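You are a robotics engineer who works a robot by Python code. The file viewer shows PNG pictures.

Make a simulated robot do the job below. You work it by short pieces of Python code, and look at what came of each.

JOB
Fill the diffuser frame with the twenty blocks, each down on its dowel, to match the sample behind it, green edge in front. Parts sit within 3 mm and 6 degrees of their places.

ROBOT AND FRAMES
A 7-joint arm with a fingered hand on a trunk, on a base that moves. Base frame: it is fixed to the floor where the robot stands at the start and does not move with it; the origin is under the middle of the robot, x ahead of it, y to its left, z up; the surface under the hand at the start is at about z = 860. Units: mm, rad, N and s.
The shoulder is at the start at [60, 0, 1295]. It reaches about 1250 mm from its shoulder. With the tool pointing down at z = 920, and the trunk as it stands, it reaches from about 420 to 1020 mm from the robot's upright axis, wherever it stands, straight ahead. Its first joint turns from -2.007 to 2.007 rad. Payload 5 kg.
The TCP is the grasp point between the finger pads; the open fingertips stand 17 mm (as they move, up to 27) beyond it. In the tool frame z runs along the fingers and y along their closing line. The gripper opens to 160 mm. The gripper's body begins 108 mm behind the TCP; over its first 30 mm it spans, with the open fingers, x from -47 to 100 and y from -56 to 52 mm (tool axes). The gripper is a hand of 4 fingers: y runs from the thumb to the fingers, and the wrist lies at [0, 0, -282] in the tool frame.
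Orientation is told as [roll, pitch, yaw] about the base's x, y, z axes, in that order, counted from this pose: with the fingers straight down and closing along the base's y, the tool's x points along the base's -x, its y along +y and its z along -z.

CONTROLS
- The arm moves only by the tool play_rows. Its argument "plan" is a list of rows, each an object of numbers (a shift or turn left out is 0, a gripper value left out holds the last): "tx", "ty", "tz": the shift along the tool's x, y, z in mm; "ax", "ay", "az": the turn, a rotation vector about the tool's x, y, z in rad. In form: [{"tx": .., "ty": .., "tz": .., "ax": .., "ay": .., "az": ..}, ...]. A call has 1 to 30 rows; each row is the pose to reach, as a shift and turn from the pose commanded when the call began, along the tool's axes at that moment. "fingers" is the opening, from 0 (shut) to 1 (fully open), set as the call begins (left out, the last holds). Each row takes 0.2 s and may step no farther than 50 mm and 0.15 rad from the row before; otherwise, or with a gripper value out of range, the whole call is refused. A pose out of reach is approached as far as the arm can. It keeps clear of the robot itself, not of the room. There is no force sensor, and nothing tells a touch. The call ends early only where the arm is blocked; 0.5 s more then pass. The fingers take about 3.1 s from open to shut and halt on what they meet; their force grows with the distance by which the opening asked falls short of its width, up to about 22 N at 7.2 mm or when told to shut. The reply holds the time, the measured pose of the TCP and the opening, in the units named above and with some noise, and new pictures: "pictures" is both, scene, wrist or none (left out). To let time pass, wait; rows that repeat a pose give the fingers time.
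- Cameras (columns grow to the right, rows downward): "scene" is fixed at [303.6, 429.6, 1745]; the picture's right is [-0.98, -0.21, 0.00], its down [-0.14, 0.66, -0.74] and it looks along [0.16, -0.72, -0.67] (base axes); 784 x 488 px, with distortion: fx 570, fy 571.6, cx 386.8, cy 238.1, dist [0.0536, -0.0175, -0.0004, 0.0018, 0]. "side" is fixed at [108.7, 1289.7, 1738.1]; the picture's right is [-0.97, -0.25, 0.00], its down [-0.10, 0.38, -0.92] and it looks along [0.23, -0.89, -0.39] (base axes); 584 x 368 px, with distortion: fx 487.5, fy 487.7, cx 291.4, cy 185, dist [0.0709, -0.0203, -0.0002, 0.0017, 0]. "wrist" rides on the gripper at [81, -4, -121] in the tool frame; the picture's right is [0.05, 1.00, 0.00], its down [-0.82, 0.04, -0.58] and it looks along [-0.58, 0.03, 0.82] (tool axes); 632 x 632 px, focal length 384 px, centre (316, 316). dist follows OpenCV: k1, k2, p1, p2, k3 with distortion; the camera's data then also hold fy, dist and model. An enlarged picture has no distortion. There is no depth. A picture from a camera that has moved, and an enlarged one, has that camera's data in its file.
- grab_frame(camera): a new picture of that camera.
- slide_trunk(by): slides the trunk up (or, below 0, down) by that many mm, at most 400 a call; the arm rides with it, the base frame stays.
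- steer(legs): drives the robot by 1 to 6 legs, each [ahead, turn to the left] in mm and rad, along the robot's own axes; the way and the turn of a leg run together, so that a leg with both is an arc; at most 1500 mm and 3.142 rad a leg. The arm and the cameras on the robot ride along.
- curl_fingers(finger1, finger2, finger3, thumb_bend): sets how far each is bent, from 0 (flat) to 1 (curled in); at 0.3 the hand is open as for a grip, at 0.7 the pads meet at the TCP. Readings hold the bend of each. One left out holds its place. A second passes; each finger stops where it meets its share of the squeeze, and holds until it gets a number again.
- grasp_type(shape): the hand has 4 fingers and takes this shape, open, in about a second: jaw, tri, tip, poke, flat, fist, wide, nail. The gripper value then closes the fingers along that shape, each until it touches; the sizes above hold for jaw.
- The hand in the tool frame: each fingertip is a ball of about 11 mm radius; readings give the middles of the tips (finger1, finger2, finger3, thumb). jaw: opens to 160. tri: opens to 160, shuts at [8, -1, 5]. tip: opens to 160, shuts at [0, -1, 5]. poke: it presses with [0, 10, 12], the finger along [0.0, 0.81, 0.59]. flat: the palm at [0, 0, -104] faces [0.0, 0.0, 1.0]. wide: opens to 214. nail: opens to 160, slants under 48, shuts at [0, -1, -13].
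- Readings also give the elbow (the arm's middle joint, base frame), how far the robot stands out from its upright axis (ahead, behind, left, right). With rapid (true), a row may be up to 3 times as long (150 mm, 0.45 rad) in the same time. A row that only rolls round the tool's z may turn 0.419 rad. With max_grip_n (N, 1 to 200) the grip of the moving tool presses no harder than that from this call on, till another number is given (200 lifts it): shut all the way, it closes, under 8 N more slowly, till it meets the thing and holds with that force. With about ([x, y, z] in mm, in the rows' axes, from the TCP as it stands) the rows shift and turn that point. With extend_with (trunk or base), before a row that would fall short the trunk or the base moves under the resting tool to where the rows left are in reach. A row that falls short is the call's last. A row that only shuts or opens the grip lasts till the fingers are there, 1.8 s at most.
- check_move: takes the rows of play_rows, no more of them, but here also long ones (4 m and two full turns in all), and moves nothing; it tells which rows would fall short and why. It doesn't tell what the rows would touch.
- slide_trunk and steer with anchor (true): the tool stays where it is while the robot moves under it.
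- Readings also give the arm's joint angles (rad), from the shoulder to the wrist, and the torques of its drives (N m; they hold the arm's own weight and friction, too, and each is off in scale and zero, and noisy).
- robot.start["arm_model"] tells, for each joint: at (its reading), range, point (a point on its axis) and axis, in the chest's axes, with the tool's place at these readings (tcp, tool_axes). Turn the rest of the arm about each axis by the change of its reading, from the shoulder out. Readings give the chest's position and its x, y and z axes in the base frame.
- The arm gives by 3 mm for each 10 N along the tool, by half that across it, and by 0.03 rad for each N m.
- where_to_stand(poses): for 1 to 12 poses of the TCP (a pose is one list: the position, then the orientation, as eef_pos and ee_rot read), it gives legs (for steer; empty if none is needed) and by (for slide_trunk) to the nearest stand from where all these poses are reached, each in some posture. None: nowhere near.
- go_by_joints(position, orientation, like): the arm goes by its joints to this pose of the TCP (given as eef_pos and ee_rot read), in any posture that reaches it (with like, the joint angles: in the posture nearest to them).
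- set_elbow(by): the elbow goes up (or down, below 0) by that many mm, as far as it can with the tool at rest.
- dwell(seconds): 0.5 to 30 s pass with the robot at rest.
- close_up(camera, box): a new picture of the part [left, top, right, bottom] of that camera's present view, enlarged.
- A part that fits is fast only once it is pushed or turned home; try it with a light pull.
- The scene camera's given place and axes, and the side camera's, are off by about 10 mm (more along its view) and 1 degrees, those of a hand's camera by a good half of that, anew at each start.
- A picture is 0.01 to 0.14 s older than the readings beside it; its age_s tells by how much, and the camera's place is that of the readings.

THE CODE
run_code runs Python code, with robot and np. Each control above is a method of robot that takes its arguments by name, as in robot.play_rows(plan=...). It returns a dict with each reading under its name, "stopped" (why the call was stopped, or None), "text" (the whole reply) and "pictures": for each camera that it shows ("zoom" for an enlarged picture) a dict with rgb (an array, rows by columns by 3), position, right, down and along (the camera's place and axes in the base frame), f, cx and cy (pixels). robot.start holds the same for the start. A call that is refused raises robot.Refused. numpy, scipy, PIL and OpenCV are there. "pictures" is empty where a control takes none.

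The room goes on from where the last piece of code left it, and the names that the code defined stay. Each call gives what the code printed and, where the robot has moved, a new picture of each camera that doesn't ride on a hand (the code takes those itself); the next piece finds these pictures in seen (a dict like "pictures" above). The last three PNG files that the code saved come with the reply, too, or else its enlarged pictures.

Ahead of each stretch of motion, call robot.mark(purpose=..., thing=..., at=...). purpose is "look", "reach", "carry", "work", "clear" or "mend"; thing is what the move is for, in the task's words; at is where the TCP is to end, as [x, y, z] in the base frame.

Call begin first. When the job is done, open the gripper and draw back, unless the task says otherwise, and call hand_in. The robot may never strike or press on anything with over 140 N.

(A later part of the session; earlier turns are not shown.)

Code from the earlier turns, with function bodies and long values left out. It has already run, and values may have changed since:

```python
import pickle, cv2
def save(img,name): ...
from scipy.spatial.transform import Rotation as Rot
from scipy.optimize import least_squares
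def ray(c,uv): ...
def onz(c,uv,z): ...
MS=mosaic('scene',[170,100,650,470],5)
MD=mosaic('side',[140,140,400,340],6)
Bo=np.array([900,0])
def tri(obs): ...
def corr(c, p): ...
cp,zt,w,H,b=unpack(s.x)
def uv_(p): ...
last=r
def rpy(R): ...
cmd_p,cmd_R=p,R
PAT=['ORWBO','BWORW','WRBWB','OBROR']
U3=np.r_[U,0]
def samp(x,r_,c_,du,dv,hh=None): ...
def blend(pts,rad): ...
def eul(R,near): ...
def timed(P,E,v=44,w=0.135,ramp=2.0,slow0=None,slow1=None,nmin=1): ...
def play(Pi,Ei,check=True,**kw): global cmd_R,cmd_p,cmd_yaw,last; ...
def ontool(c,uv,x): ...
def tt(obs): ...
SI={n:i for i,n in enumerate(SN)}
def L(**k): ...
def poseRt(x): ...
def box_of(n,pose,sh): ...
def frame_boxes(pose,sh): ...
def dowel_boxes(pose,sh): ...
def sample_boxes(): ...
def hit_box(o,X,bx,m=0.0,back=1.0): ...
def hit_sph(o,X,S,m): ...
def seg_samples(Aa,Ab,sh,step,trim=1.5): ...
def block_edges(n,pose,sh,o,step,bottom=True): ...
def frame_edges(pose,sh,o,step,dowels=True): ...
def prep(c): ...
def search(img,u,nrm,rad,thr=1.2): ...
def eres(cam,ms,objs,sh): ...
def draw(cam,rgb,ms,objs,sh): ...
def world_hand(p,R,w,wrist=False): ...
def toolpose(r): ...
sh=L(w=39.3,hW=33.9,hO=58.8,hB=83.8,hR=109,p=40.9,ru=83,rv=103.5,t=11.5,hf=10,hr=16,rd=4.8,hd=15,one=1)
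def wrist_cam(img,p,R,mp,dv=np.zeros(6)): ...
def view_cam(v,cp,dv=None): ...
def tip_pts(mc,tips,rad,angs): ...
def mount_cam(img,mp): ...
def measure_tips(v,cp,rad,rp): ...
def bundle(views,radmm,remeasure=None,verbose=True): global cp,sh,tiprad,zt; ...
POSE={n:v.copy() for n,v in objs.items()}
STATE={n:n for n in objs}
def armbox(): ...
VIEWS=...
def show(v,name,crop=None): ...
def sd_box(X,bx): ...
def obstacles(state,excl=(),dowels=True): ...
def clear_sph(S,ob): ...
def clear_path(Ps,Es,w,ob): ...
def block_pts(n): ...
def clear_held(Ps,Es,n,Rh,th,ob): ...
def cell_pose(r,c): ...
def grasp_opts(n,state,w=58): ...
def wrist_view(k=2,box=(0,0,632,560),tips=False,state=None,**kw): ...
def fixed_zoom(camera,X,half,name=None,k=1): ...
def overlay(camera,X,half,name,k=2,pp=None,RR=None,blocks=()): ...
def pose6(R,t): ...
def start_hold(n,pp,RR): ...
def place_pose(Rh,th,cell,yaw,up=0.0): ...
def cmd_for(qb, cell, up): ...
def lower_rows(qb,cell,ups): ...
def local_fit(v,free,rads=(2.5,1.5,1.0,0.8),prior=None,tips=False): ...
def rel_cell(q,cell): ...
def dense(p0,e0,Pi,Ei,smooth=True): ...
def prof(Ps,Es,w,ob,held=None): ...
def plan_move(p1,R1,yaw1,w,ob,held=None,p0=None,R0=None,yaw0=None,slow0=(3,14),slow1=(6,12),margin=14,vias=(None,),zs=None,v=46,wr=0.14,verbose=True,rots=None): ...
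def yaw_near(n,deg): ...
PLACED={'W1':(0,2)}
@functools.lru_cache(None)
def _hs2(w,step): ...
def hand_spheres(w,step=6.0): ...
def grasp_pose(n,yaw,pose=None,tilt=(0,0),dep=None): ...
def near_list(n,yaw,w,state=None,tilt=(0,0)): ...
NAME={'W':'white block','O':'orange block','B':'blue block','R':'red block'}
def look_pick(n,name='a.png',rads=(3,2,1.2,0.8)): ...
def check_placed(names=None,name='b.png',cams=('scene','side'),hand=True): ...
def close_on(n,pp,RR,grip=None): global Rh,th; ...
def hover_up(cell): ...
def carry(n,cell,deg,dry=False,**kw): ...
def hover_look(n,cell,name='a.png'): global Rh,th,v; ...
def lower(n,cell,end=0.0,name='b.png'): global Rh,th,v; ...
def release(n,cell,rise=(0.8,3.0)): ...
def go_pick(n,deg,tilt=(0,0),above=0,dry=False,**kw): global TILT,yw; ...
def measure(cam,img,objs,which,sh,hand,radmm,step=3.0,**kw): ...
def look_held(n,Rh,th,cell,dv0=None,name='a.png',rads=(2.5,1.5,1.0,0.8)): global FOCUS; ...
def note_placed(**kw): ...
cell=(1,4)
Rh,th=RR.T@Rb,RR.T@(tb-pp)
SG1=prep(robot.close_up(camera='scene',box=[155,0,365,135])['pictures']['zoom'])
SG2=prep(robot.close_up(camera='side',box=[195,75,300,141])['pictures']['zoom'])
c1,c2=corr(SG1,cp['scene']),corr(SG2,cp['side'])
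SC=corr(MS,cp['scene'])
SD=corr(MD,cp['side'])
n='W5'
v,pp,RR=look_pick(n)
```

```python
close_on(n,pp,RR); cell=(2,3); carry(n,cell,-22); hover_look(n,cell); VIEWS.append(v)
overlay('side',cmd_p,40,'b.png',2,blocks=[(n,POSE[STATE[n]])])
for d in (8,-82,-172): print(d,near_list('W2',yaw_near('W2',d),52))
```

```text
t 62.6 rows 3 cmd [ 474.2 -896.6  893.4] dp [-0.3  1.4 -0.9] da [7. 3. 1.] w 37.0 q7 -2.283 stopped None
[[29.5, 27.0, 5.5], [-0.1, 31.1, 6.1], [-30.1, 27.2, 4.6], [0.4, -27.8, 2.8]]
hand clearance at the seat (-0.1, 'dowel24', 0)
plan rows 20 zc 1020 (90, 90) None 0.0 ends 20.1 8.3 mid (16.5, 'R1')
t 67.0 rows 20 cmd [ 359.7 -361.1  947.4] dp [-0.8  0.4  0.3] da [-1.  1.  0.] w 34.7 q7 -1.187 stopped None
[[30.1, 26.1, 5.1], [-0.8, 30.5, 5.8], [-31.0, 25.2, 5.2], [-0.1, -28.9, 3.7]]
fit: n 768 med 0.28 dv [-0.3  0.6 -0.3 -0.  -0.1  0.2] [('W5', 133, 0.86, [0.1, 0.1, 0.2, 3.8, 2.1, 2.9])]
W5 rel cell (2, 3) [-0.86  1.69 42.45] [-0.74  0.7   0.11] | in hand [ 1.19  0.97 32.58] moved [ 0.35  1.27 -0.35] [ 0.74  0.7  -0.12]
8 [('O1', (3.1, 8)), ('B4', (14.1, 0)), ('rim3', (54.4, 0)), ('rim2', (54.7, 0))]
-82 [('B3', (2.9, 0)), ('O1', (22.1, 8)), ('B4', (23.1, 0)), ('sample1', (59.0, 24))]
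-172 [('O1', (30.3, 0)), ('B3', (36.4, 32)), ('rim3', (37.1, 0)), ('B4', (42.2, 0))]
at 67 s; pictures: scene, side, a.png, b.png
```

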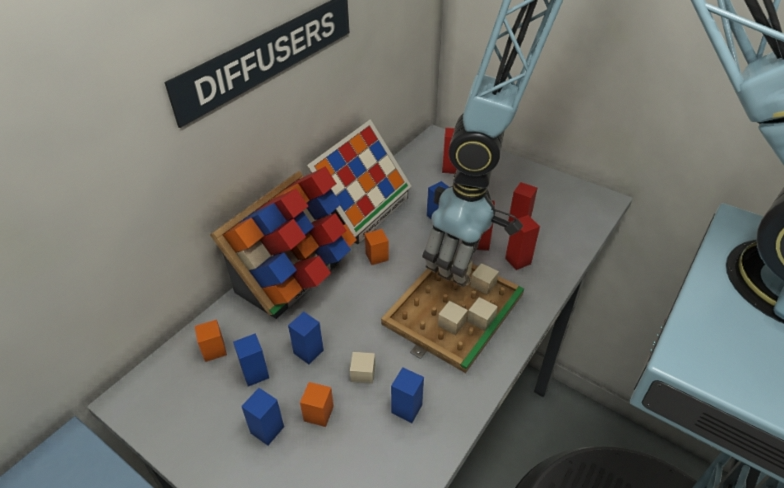

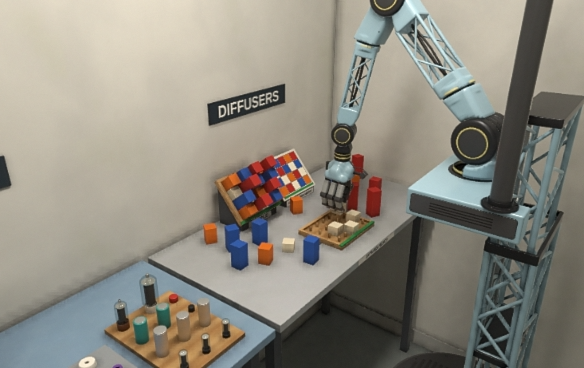

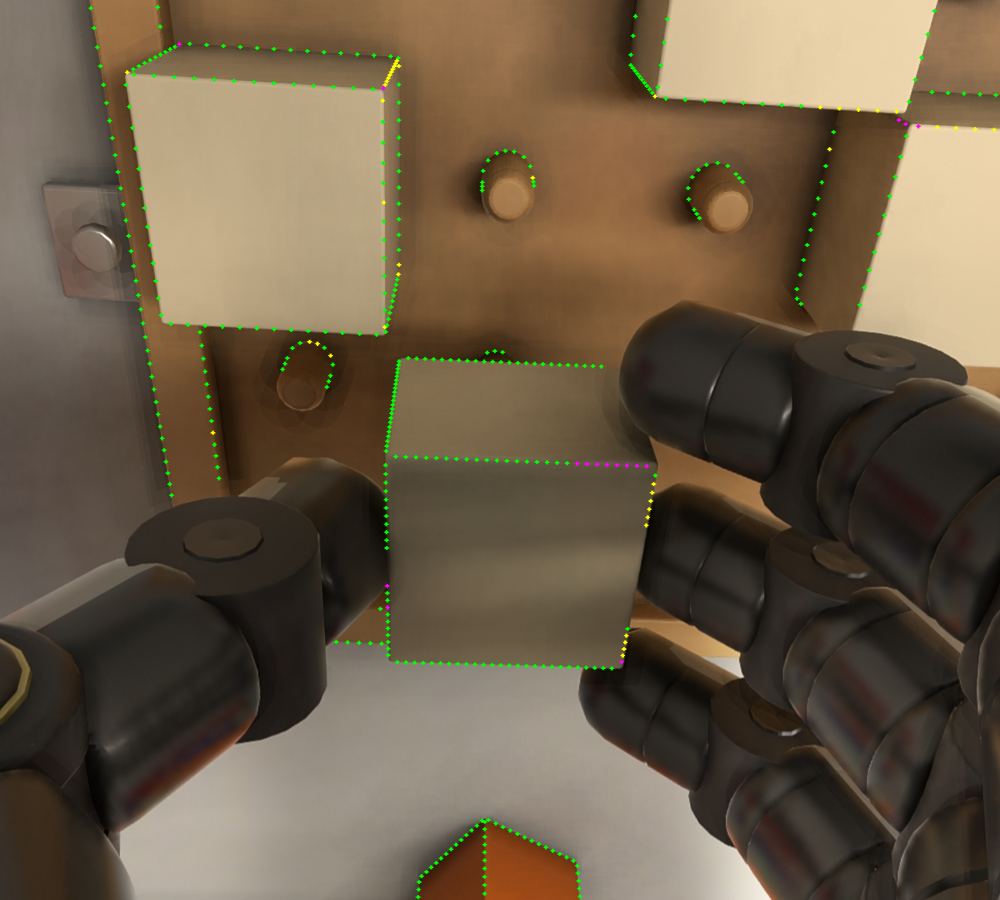

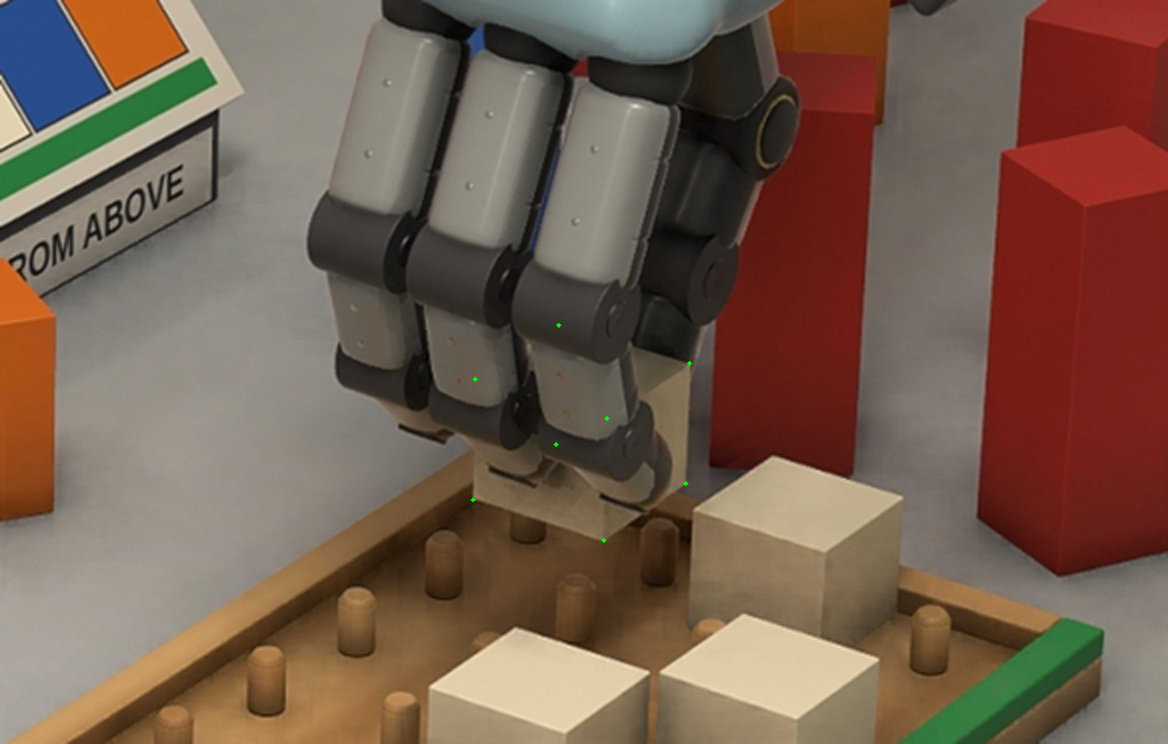

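```python
lower(n,cell,end=0.3); release(n,cell)
n='W2'; FOCUS=n; go_pick(n,-172); v,pp,RR=look_pick(n); VIEWS.append(v); note_placed(name='c.png')
```

```text
t 69.0 rows 9 cmd [ 359.3 -363.2  905.3] dp [ 0.  -0.1  0.6] da [-3. -1.  3.] w 34.7 q7 -1.175 stopped None
fit: n 582 med 0.38 dv [ 0.6  0.6  0.2 -2.1 -0.6  2.9] [('W5', 138, 0.88, [0.1, 0.1, 0.2, 3.9, 2.2, 3.2])]
W5 rel cell (2, 3) [-0.14  0.    1.14] [-0.15  2.34  0.27] | in hand [ 2.49  1.01 32.25] moved [ 1.3   0.03 -0.33] [ 0.05  2.42 -0.09]
t 70.8 rows 2 cmd [ 359.3 -363.2  908.3] dp [ 0.1 -0.1 -0.1] da [-3. -1.  3.] w 53.3 q7 -1.175 stopped None
plan rows 23 zc 945 (90, 90) None 0.0 ends 1.6 5.0 mid (15.7, 'W3')
t 76.0 rows 23 cmd [ 493.7 -133.   893.1] dp [-0.2  0.4 -0.4] da [1. 0. 1.] w 52.2 q7 0.801 stopped None
fit: n 545 med 0.3 dv [-0.1  0.1  0.2 -0.   0.6  0.5] [('W2', 174, 0.93, [0.1, 0.1, 0.0, 0.1, 0.1, 2.7])]
W2 moved [ 0.31 -0.16] 0.12 top in tool [ 0.52  0.02 -1.31] yaw err 0.1
 placed W1 (0, 2) [0.02 0.12 0.16] yaw 0.21 n 269 inl 0.98 sd [0.03 0.13 0.12]
 placed W3 (1, 1) [0.32 0.18 0.06] yaw 0.74 n 321 inl 0.96 sd [0.03 0.12 0.11]
 placed W4 (1, 4) [-0.11 -0.13  0.16] yaw -0.04 n 294 inl 0.98 sd [0.03 0.14 0.12]
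 placed W5 (2, 3) [ 0.21 -0.41  0.05] yaw 0.29 n 296 inl 0.97 sd [0.03 0.14 0.12]
at 76 s; pictures: scene, side, b.png, a.png, c.png
```

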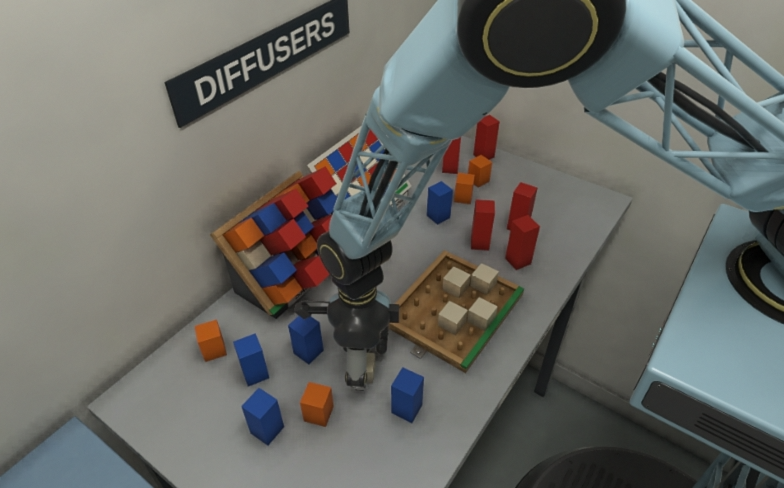

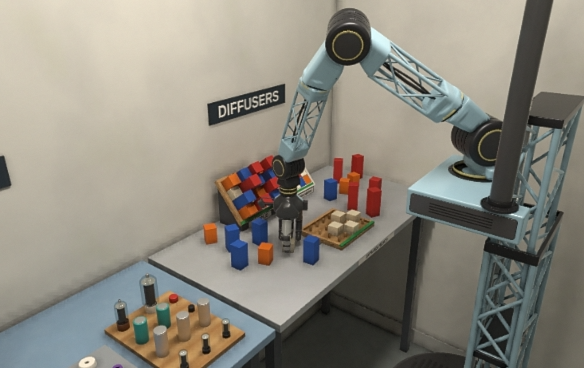

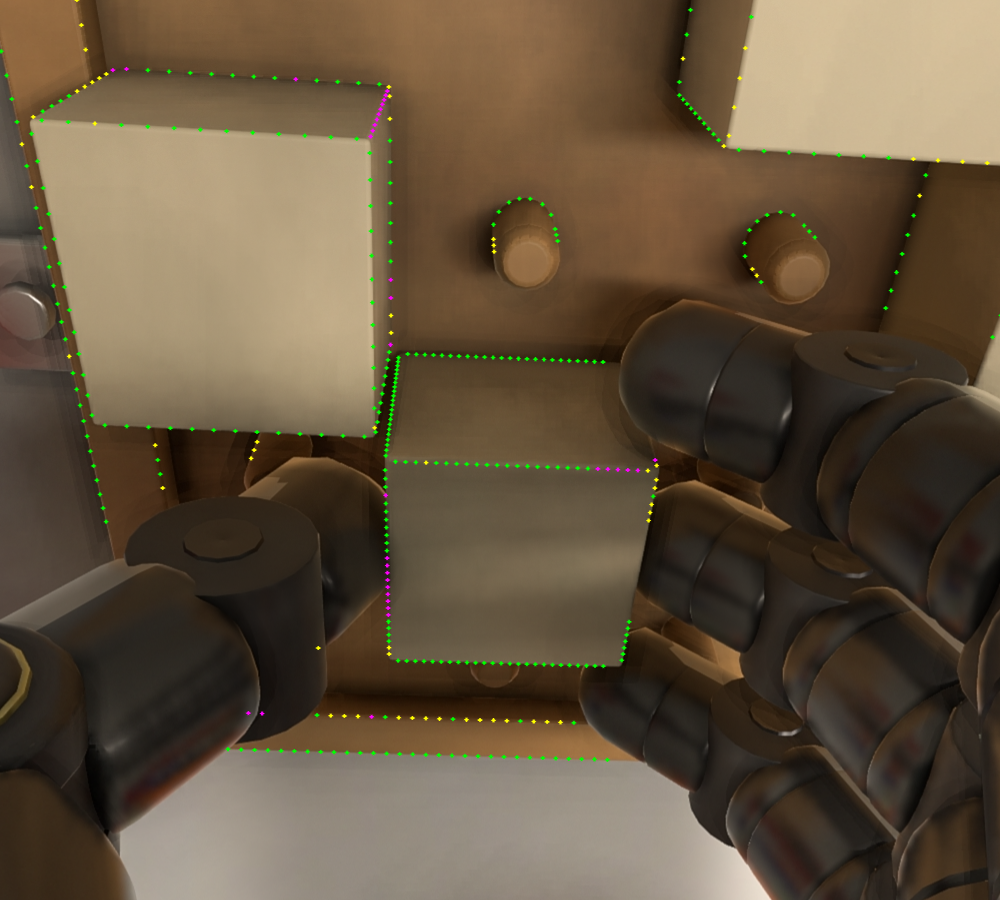

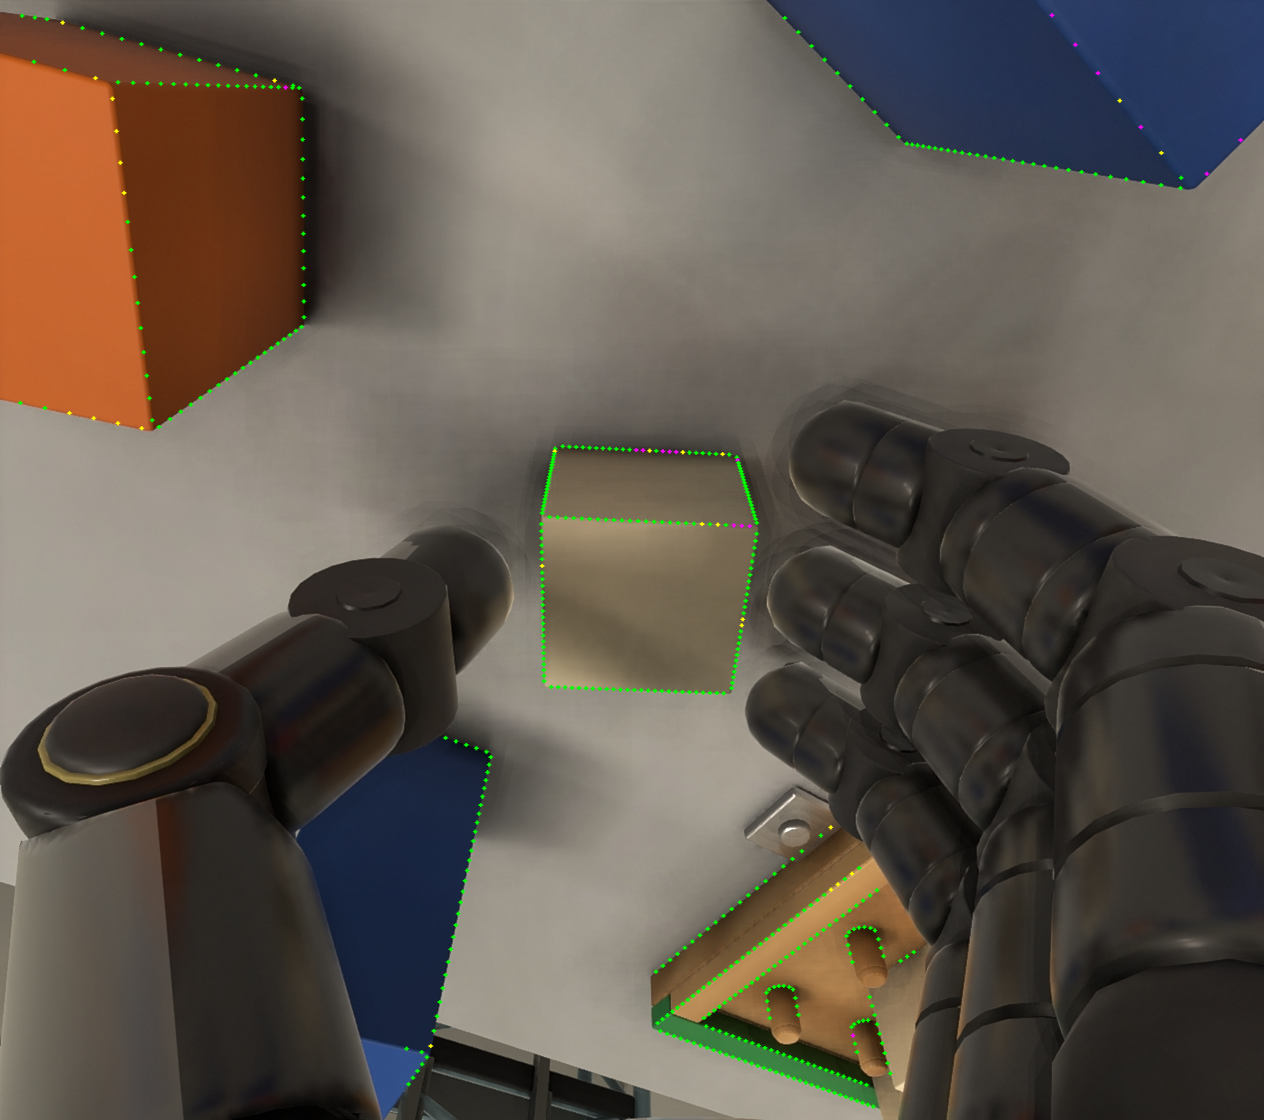

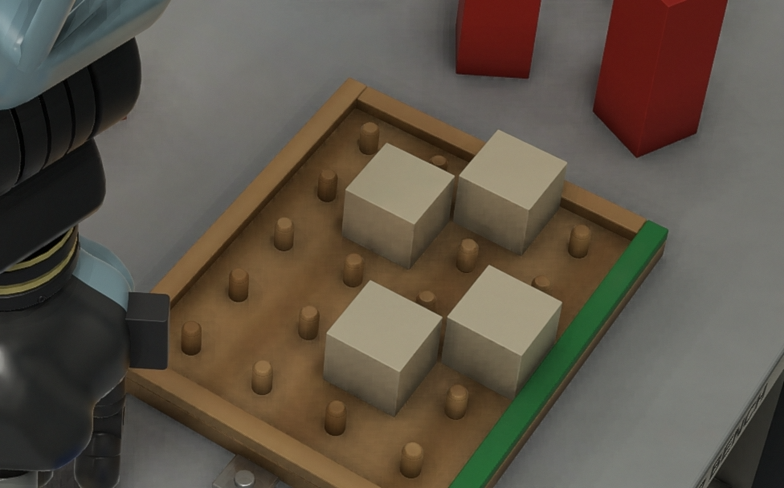

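```python
SEAT=[np.array([0.4,0.38,-0.2]),np.array([0.72,0.18,0.2]),np.array([0.2,0.6,0.2])]
def tcp_err(v): return wrist_cam(v['img'],v['p'],v['R'],cp['wrist'],v['dv'])[1]-v['p']
AIM=np.zeros(3); KH=0.4
def cmd_for(qb,cell,up):
    p,R=place_pose(Rh,th,cell,qb[5],up); Rf=poseRt(cell_pose(*cell))[0]
    e=KH*tcp_err(v)+(1-KH)*np.mean(SEAT[-6:],0); Re=Rot.from_rotvec(0.5*v['dv'][3:]).as_matrix()
    return p-e+Rf@AIM,Re.T@R
_lower=lower
def lower(n,cell,end=0.2,name='b.png'):
    e0=tcp_err(v)
    try: _lower(n,cell,end,name)
    finally: print('tcp err hover',e0.round(2),'seat',tcp_err(v).round(2))
    SEAT.append(tcp_err(v))
def carry(n,cell,deg,dry=False,**kw):
    assert PAT[cell[0]][cell[1]]==n[0] and cell not in PLACED.values()
    ya=POSE['F'][5]; ya+=np.round((np.radians(deg)-ya)/(np.pi/2))*np.pi/2
    ph,Rp=place_pose(Rh,th,cell,ya,up=hover_up(cell)); ph=ph-np.mean(SEAT[-6:],0); ob=obstacles(STATE,(n,))
    pf,_=place_pose(Rh,th,cell,ya,up=0); print('hand clearance at the seat',clear_path([pf],[eul(Rp,ya)],50,ob))
    Pi,Ei=plan_move(ph,Rp,ya,38,ob,held=(n,Rh,th),slow1=(8,8),**kw)
    if dry: return
    robot.mark(purpose='carry',thing=NAME[n[0]],at=[float(a) for a in ph])
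    r=play(Pi,Ei); print(r['fingertips'])
def start_hold(n,pp,RR):
    R,t=poseRt(POSE[STATE[n]]); k=np.round((rpy(RR)[2]-POSE[STATE[n]][5])/(np.pi/2))
    R=R@Rot.from_euler('z',k*np.pi/2).as_matrix(); Rh,th=RR.T@R,RR.T@(t-pp)
    D=Rot.from_rotvec([BIASX[n[0]],0,0]).as_matrix(); c=np.array([0,0,5.])   # the squeeze leans the block a little
    return D@Rh,D@(th-c)+c+[0,BIASY[n[0]],0]
BIASX={'W':0.016,'O':0.012,'B':0.008,'R':0.006}; BIASY={k:1.1 for k in 'WOBR'}
close_on(n,pp,RR); cell=(2,0); carry(n,cell,-112); hover_look(n,cell); VIEWS.append(v)
overlay('side',cmd_p,40,'b.png',2,blocks=[(n,POSE[STATE[n]])])
for nn,ds in (('O1',(-182,-2)),('O2',(-145,-55)),('O3',(34,)),('O4',(-90,)),('O5',(-220,-40))):
    for d in ds: print(nn,d,near_list(nn,yaw_near(nn,d),52,state={k:q for k,q in STATE.items() if k!='W2' and not(nn=='O5' and k=='O4')}))
```

```text
t 77.1 rows 3 cmd [ 494.3 -133.3  892.9] dp [ 1.   0.8 -0.7] da [1. 1. 2.] w 35.4 q7 0.801 stopped None
[[29.8, 25.8, 5.1], [0.1, 29.6, 6.4], [-30.3, 26.1, 5.6], [0.2, -28.2, 2.8]]
hand clearance at the seat (-0.7, 'dowel10', 0)
plan rows 13 zc 972 (90, 90) None 0.0 ends 30.9 8.0 mid (36.2, 'B4')
t 80.1 rows 13 cmd [ 405.7 -248.2  947.4] dp [-0.3 -0.3  0.2] da [-1.  2. -0.] w 33.8 q7 -0.131 stopped None
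[[30.1, 25.1, 6.3], [0.0, 30.0, 6.8], [-30.3, 26.1, 5.6], [0.6, -29.3, 4.9]]
fit: n 754 med 0.23 dv [ 0.6  0.4 -0.2 -0.4  2.7 -1.6] [('W2', 126, 0.97, [0.1, 0.1, 0.2, 3.8, 1.9, 2.7])]
W2 rel cell (2, 0) [-0.42 -0.71 42.49] [-0.15 -0.14  0.15] | in hand [-0.42  0.32 32.63] moved [-0.42 -0.03 -0.3 ] [-0.28 -0.06 -0.24]
O1 -182 [('B3', (21.5, 0)), ('B1', (34.2, 8)), ('B2', (66.6, 0)), ('B4', (77.1, 0))]
O1 -2 [('B1', (6.2, 24)), ('B3', (43.6, 0)), ('B4', (89.8, 0)), ('B2', (96.4, 16))]
O2 -145 [('wallB', (15.1, 192)), ('B2', (25.6, 0)), ('sample20', (29.5, 24)), ('sample15', (43.0, 32))]
O2 -55 [('wallB', (26.0, 192)), ('sample20', (40.5, 0)), ('sample5', (43.8, 0)), ('B2', (46.0, 0))]
O3 34 [('sample19', (9.6, 0)), ('sample4', (15.8, 32)), ('sample22', (20.2, 0)), ('sample23', (22.8, 0))]
O4 -90 [('B5', (9.5, 16)), ('O5', (36.7, 8)), ('R1', (46.4, 0)), ('R4', (57.8, 0))]
O5 -220 [('R2', (5.7, 0)), ('R1', (43.9, 56)), ('B5', (71.9, 0)), ('wallR', (112.6, 0))]
O5 -40 [('R1', (16.0, 0)), ('R2', (33.9, 0)), ('B5', (73.7, 0)), ('R4', (90.8, 0))]
at 80 s; pictures: scene, side, a.png, b.png
```

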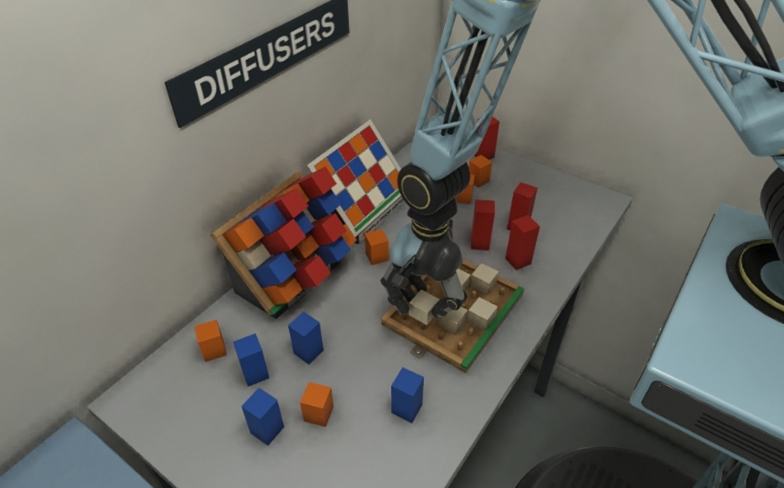

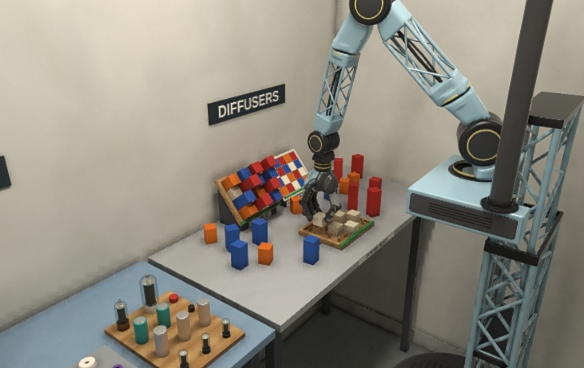

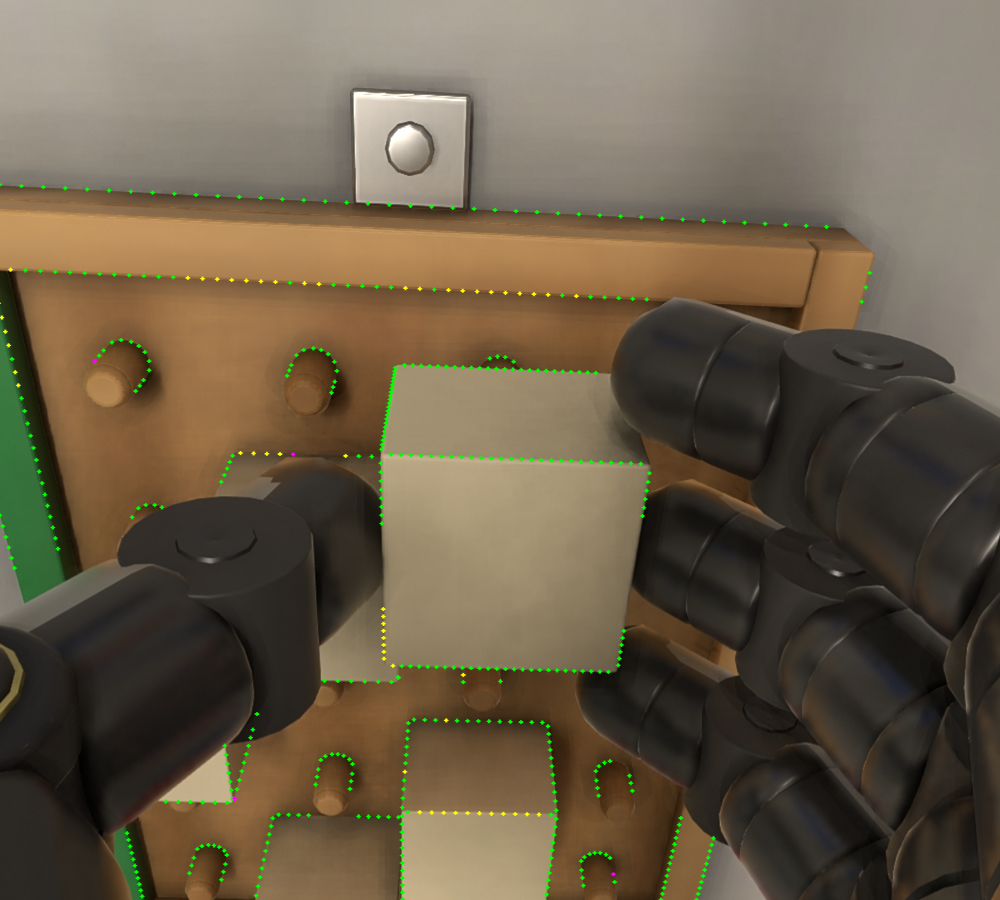

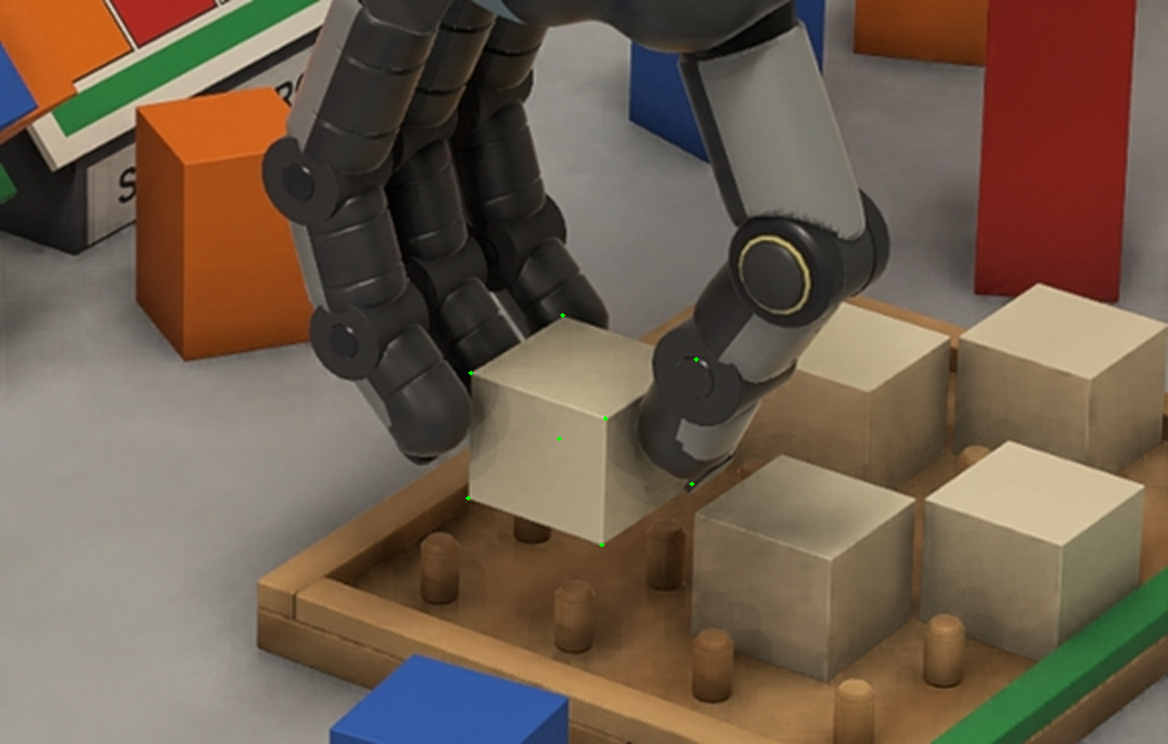

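```python
lower(n,cell,end=0.3); release(n,cell)
n='O1'; FOCUS=n; go_pick(n,-182); v,pp,RR=look_pick(n); VIEWS.append(v); note_placed(name='c.png')
```

```text
t 82.1 rows 8 cmd [ 406.2 -247.9  905. ] dp [ 0.1  1.2 -1. ] da [-5. -1.  3.] w 34.0 q7 -0.147 stopped None
fit: n 542 med 0.3 dv [ 0.6  0.9  0.3 -3.  -0.6  0.7] [('W2', 104, 1.0, [0.2, 0.2, 0.2, 4.4, 3.7, 2.8])]
W2 rel cell (2, 0) [0.38 0.21 0.91] [-0.02 -0.01 -0.01] | in hand [-0.25  0.18 32.41] moved [ 0.17 -0.14 -0.23] [0.15 0.08 0.1 ]
tcp err hover [ 0.07  0.29 -0.19] seat [0.72 0.27 0.35]
t 84.0 rows 2 cmd [ 406.2 -247.9  908. ] dp [-1.7 -0.3  0.4] da [-5. -1.  3.] w 53.5 q7 -0.145 stopped None
plan rows 14 zc 965 (90, 90) None 0.0 ends 2.3 5.0 mid (20.9, 'O1')
t 87.0 rows 14 cmd [546.2 -38.9 916.4] dp [-0.6  2.2 -0.6] da [-6. -2.  2.] w 52.7 q7 1.166 stopped None
fit: n 487 med 0.28 dv [-0.5  0.5 -0.  -1.  -1.2  1.7] [('O1', 208, 0.9, [0.1, 0.0, 0.0, 0.1, 0.1, 2.5])]
O1 moved [0.12 0.03] -0.41 top in tool [ 0.38 -0.   -3.01] yaw err -0.51
 placed W1 (0, 2) [0.02 0.19 0.2 ] yaw 0.14 n 269 inl 0.99 sd [0.03 0.13 0.12]
 placed W3 (1, 1) [0.31 0.12 0.07] yaw 0.73 n 321 inl 0.96 sd [0.03 0.12 0.11]
 placed W4 (1, 4) [-0.14 -0.1   0.19] yaw -0.06 n 297 inl 0.99 sd [0.03 0.14 0.12]
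 placed W5 (2, 3) [ 0.2  -0.39  0.05] yaw 0.28 n 295 inl 0.96 sd [0.03 0.14 0.12]
 placed W2 (2, 0) [ 0.1  -0.25  0.21] yaw 0.29 n 271 inl 0.93 sd [0.03 0.12 0.11]
at 87 s; pictures: scene, side, b.png, a.png, c.png
```

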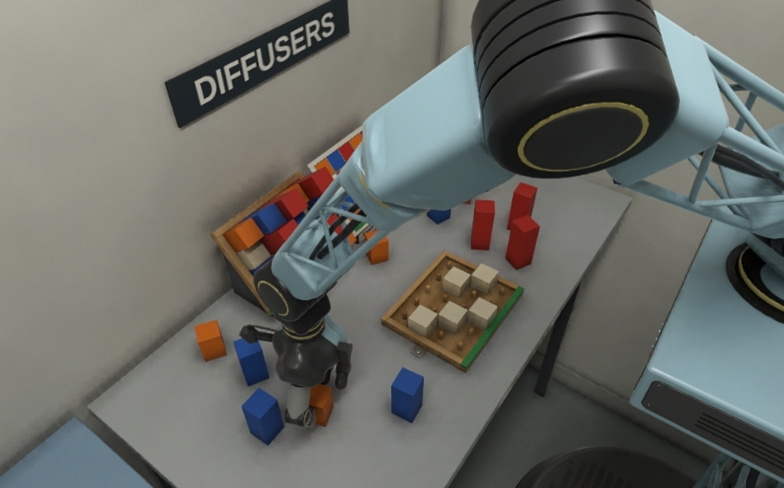

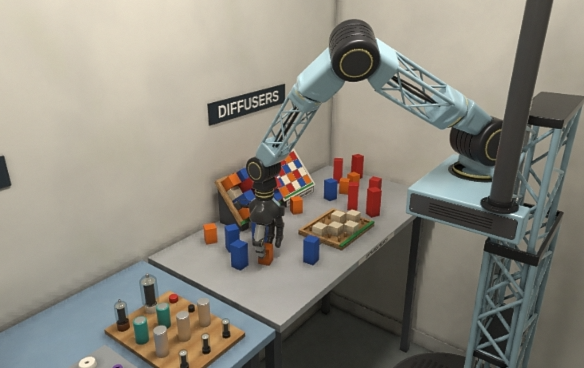

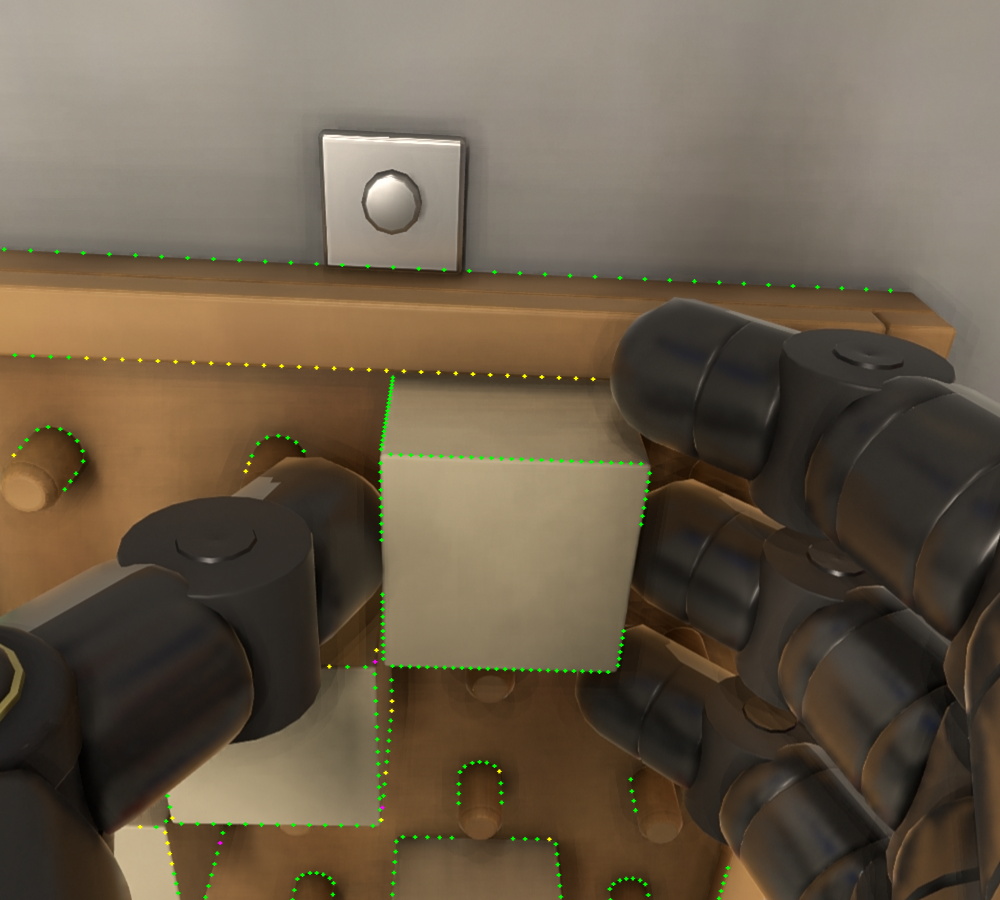

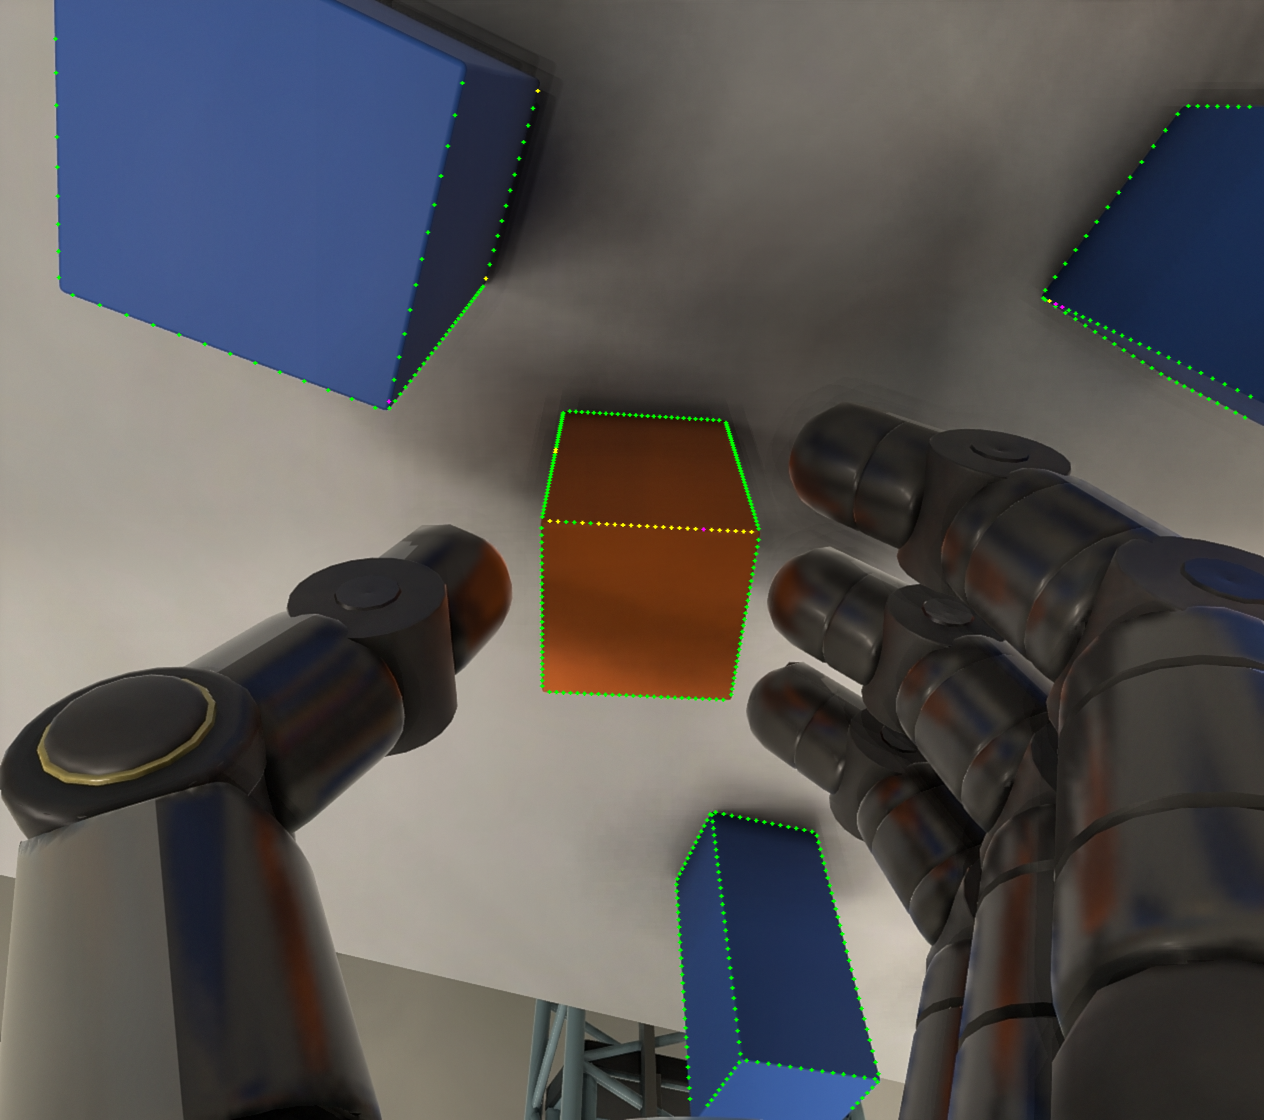

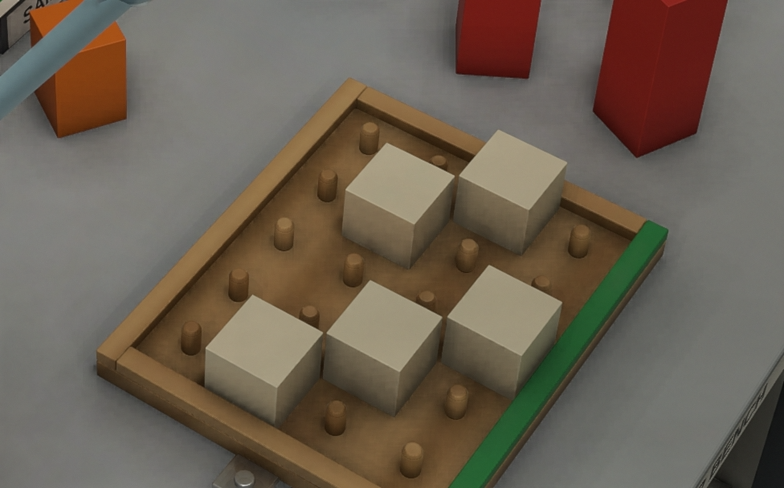

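```python
print(last['elbow'],last['joint angles'])
close_on(n,pp,RR); cell=(0,0); carry(n,cell,-112); hover_look(n,cell); VIEWS.append(v)
def fixed_check(n,cell,name='b.png'):
    q0=POSE[STATE[n]].copy(); X=q0[:3]+[0,0,sh[SI['h'+n[0]]]/2]
    vs=[dict(kind=cam,img=fixed_zoom(cam,X,half),hand=world_hand(cmd_p,cmd_R,38)) for cam,half in (('scene',75),('side',49))]
    ob={a:POSE[b_] for a,b_ in STATE.items()}; q=q0.copy()
    for rad in (1.5,1.0):
        ob[n]=q; mss=[measure(view_cam(v_,cp),v_['img']['g'],ob,[n],sh,v_['hand'],rad,step=2,hm=3) for v_ in vs]
        f=lambda x:np.r_[np.concatenate([eres(view_cam(v_,cp),ms,{n:x},sh) for v_,ms in zip(vs,mss)]),(x-q0)/[.5,.5,.5,.01,.01,.01]]
        s=least_squares(f,q,loss='cauchy',f_scale=0.7,x_scale=[1,1,1,.03,.03,.03]); q=s.x
    print(' fixed cams:',*rel_cell(q,cell),'n',len(s.fun)-6,'inl',np.mean(abs(s.fun)<1).round(2))
    if name:
        ob[n]=q; ims=[draw(view_cam(v_,cp),v_['img']['rgb'],ms,ob,sh) for v_,ms in zip(vs,mss)]
        save(np.hstack([ims[0],cv2.resize(ims[1],(784,488),interpolation=cv2.INTER_CUBIC)]),name)
    return q
fixed_check(n,cell);
```

```text
[277.7, 54.7, 1565.2] [-1.012, 0.932, -0.536, 1.855, 0.822, 0.588, 1.166]
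t 88.1 rows 3 cmd [546.6 -39.2 916.4] dp [-0.6  0.5 -0.3] da [-5. -5.  3.] w 36.7 q7 1.171 stopped None
[[30.3, 26.8, 5.6], [0.1, 29.7, 6.4], [-30.0, 27.2, 5.5], [0.5, -28.9, 2.7]]
hand clearance at the seat (2.7, 'W3', 0)
plan rows 16 zc 1020 (90, 90) None 0.0 ends 24.1 8.1 mid (21.7, 'B4')
t 91.8 rows 16 cmd [ 330.1 -216.7  970.5] dp [-0.4  1.1  0.6] da [ 1.  3. -2.] w 34.3 q7 -0.159 stopped None
[[29.8, 26.1, 6.4], [-0.5, 30.0, 7.2], [-30.5, 25.9, 6.5], [0.7, -30.2, 3.7]]
fit: n 691 med 0.23 dv [ 0.6 -1.1 -0.5  1.7  4.8 -3.9] [('O1', 156, 1.0, [0.1, 0.1, 0.2, 1.9, 1.3, 2.1])]
O1 rel cell (0, 0) [-0.59 -1.13 42.44] [-0.4   0.27 -0.1 ] | in hand [ 0.27  0.19 55.51] moved [ 0.27  0.01 -0.69] [-0.02 -0.38 -0.13]
 fixed cams: [-0.63 -1.37 42.28] [-0.39  0.31  0.07] n 414 inl 0.98
at 92 s; pictures: scene, side, a.png, b.png
```

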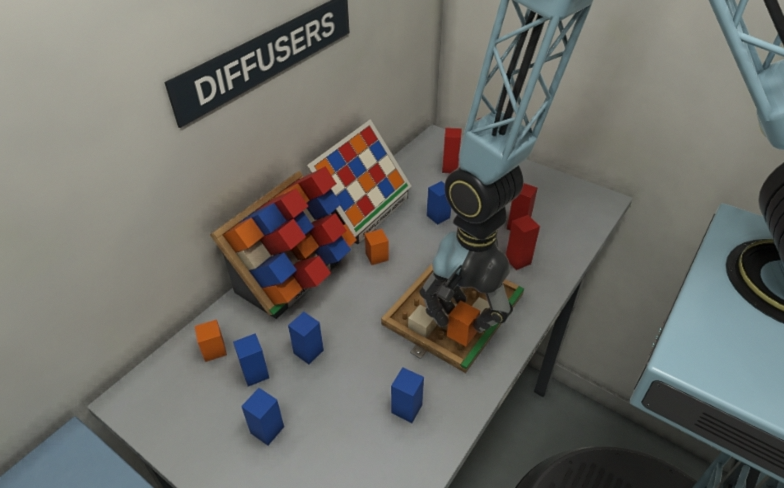

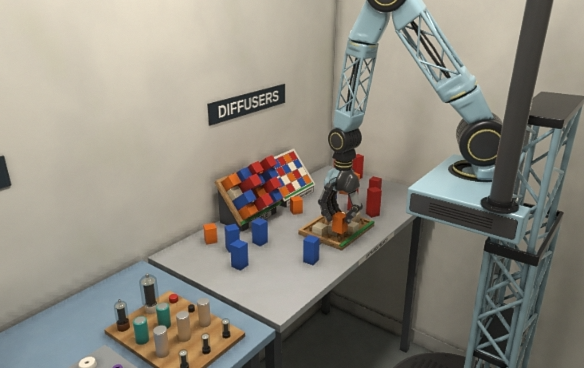

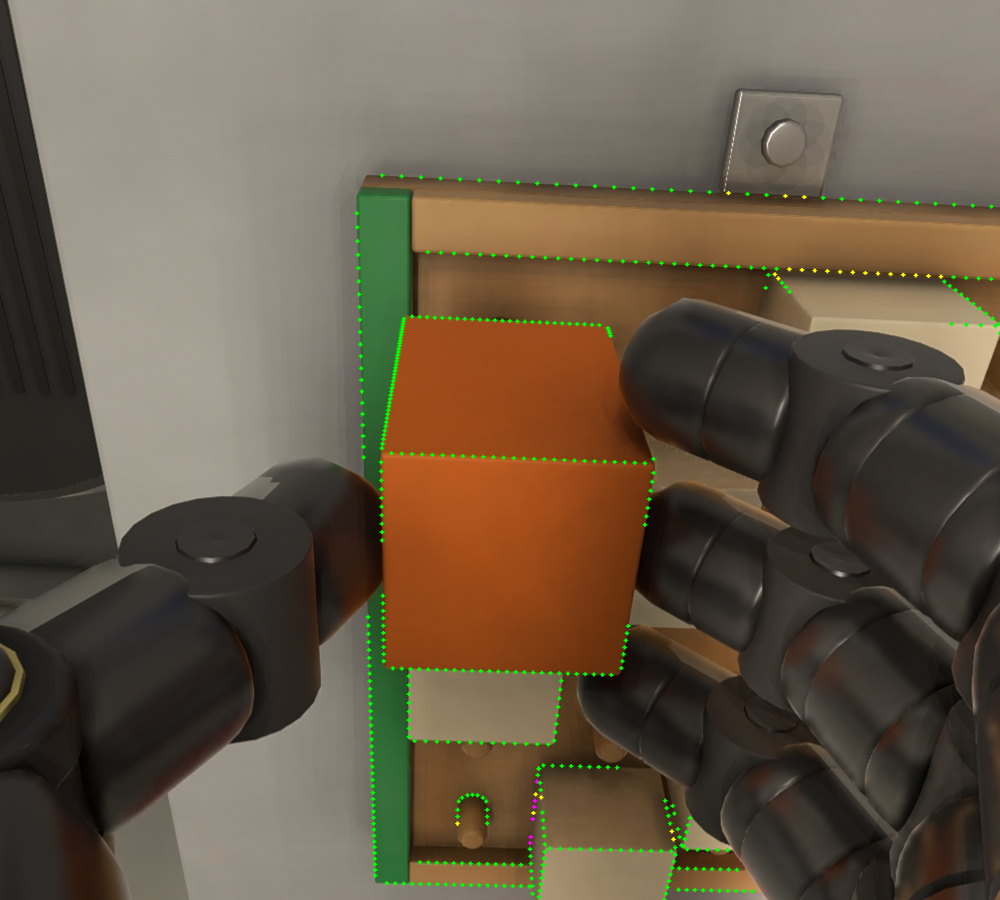

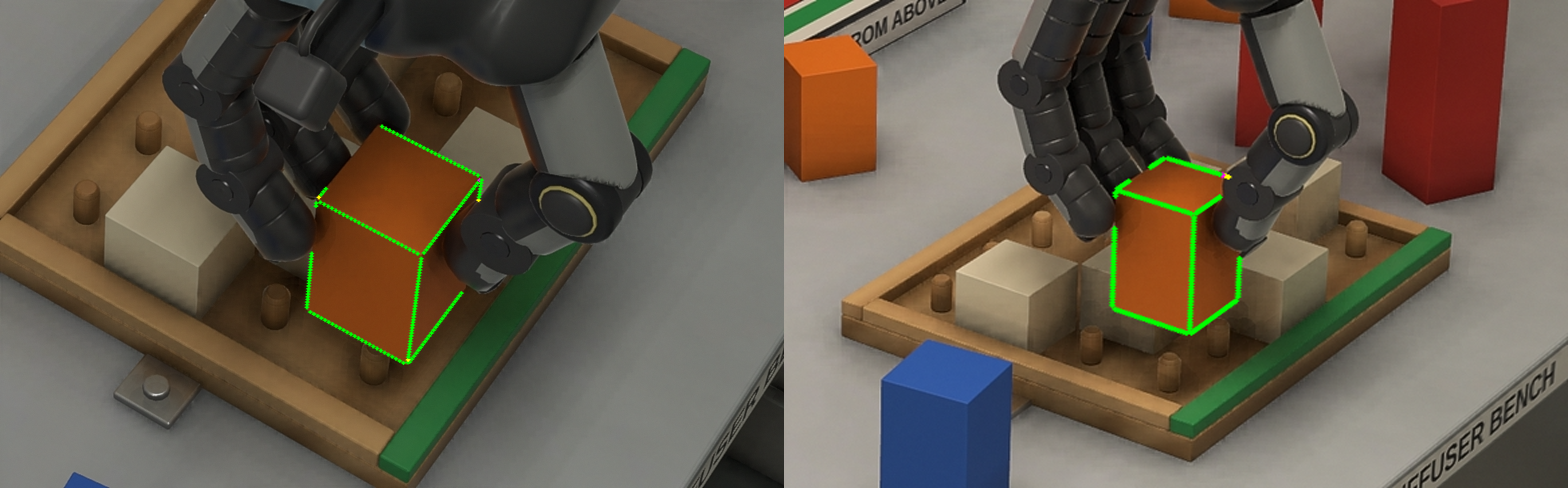

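```python
KH=0.15
lower(n,cell,end=0.0); release(n,cell)
n='O2'; FOCUS=n; go_pick(n,-55); v,pp,RR=look_pick(n); VIEWS.append(v); note_placed(name='c.png'); print(last['elbow'])
```

```text
t 93.9 rows 8 cmd [ 330.  -217.1  927.5] dp [-0.5  1.2  1.2] da [-1. -1. -3.] w 33.1 q7 -0.185 stopped None
fit: n 554 med 0.25 dv [-0.   0.4  0.6 -0.1  1.  -3.7] [('O1', 127, 0.98, [0.2, 0.3, 0.2, 2.5, 3.8, 2.4])]
O1 rel cell (0, 0) [-0.2   0.27  0.97] [ 0.25  0.01 -0.06] | in hand [ 0.66  0.52 55.15] moved [ 0.39  0.32 -0.35] [ 0.11  0.27 -0.03]
tcp err hover [-0.31 -0.8  -0.55] seat [-0.22  0.33  0.65]
t 95.7 rows 2 cmd [ 330.  -217.1  930.5] dp [-1.4  0.4  0.1] da [-1. -1. -3.] w 51.4 q7 -0.185 stopped None
plan rows 17 zc 1016 (90, 90) None 0.0 ends 3.7 5.0 mid (14.6, 'sample5')
t 99.6 rows 17 cmd [ 778.1 -118.2  916.4] dp [ 0.5 -0.1  0.2] da [ 1. -0. -0.] w 51.5 q7 -0.604 stopped None
fit: n 272 med 0.23 dv [-0.8 -0.4  0.9  0.3  1.1 -1.6] [('O2', 208, 1.0, [0.1, 0.2, 0.0, 0.1, 0.1, 3.4])]
O2 moved [-0.11 -0.3 ] -0.03 top in tool [-0.52  0.49 -2.08] yaw err 0.06
 placed W1 (0, 2) [-0.06  0.29  0.31] yaw 0.24 n 230 inl 0.97 sd [0.03 0.13 0.12]
 placed W3 (1, 1) [0.28 0.26 0.24] yaw 0.52 n 151 inl 0.97 sd [0.04 0.16 0.17]
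 placed W4 (1, 4) [-0.11 -0.15  0.15] yaw -0.06 n 294 inl 0.98 sd [0.03 0.14 0.12]
 placed W5 (2, 3) [ 0.21 -0.39  0.04] yaw 0.29 n 296 inl 0.96 sd [0.03 0.14 0.12]
 placed W2 (2, 0) [ 0.11 -0.23  0.23] yaw 0.29 n 271 inl 0.96 sd [0.03 0.12 0.11]
 placed O1 (0, 0) [-0.17 -0.37  0.27] yaw 0.16 n 295 inl 1.0 sd [0.02 0.11 0.1 ]
[393.5, -127.1, 1458.5]
at 100 s; pictures: scene, side, b.png, a.png, c.png
```

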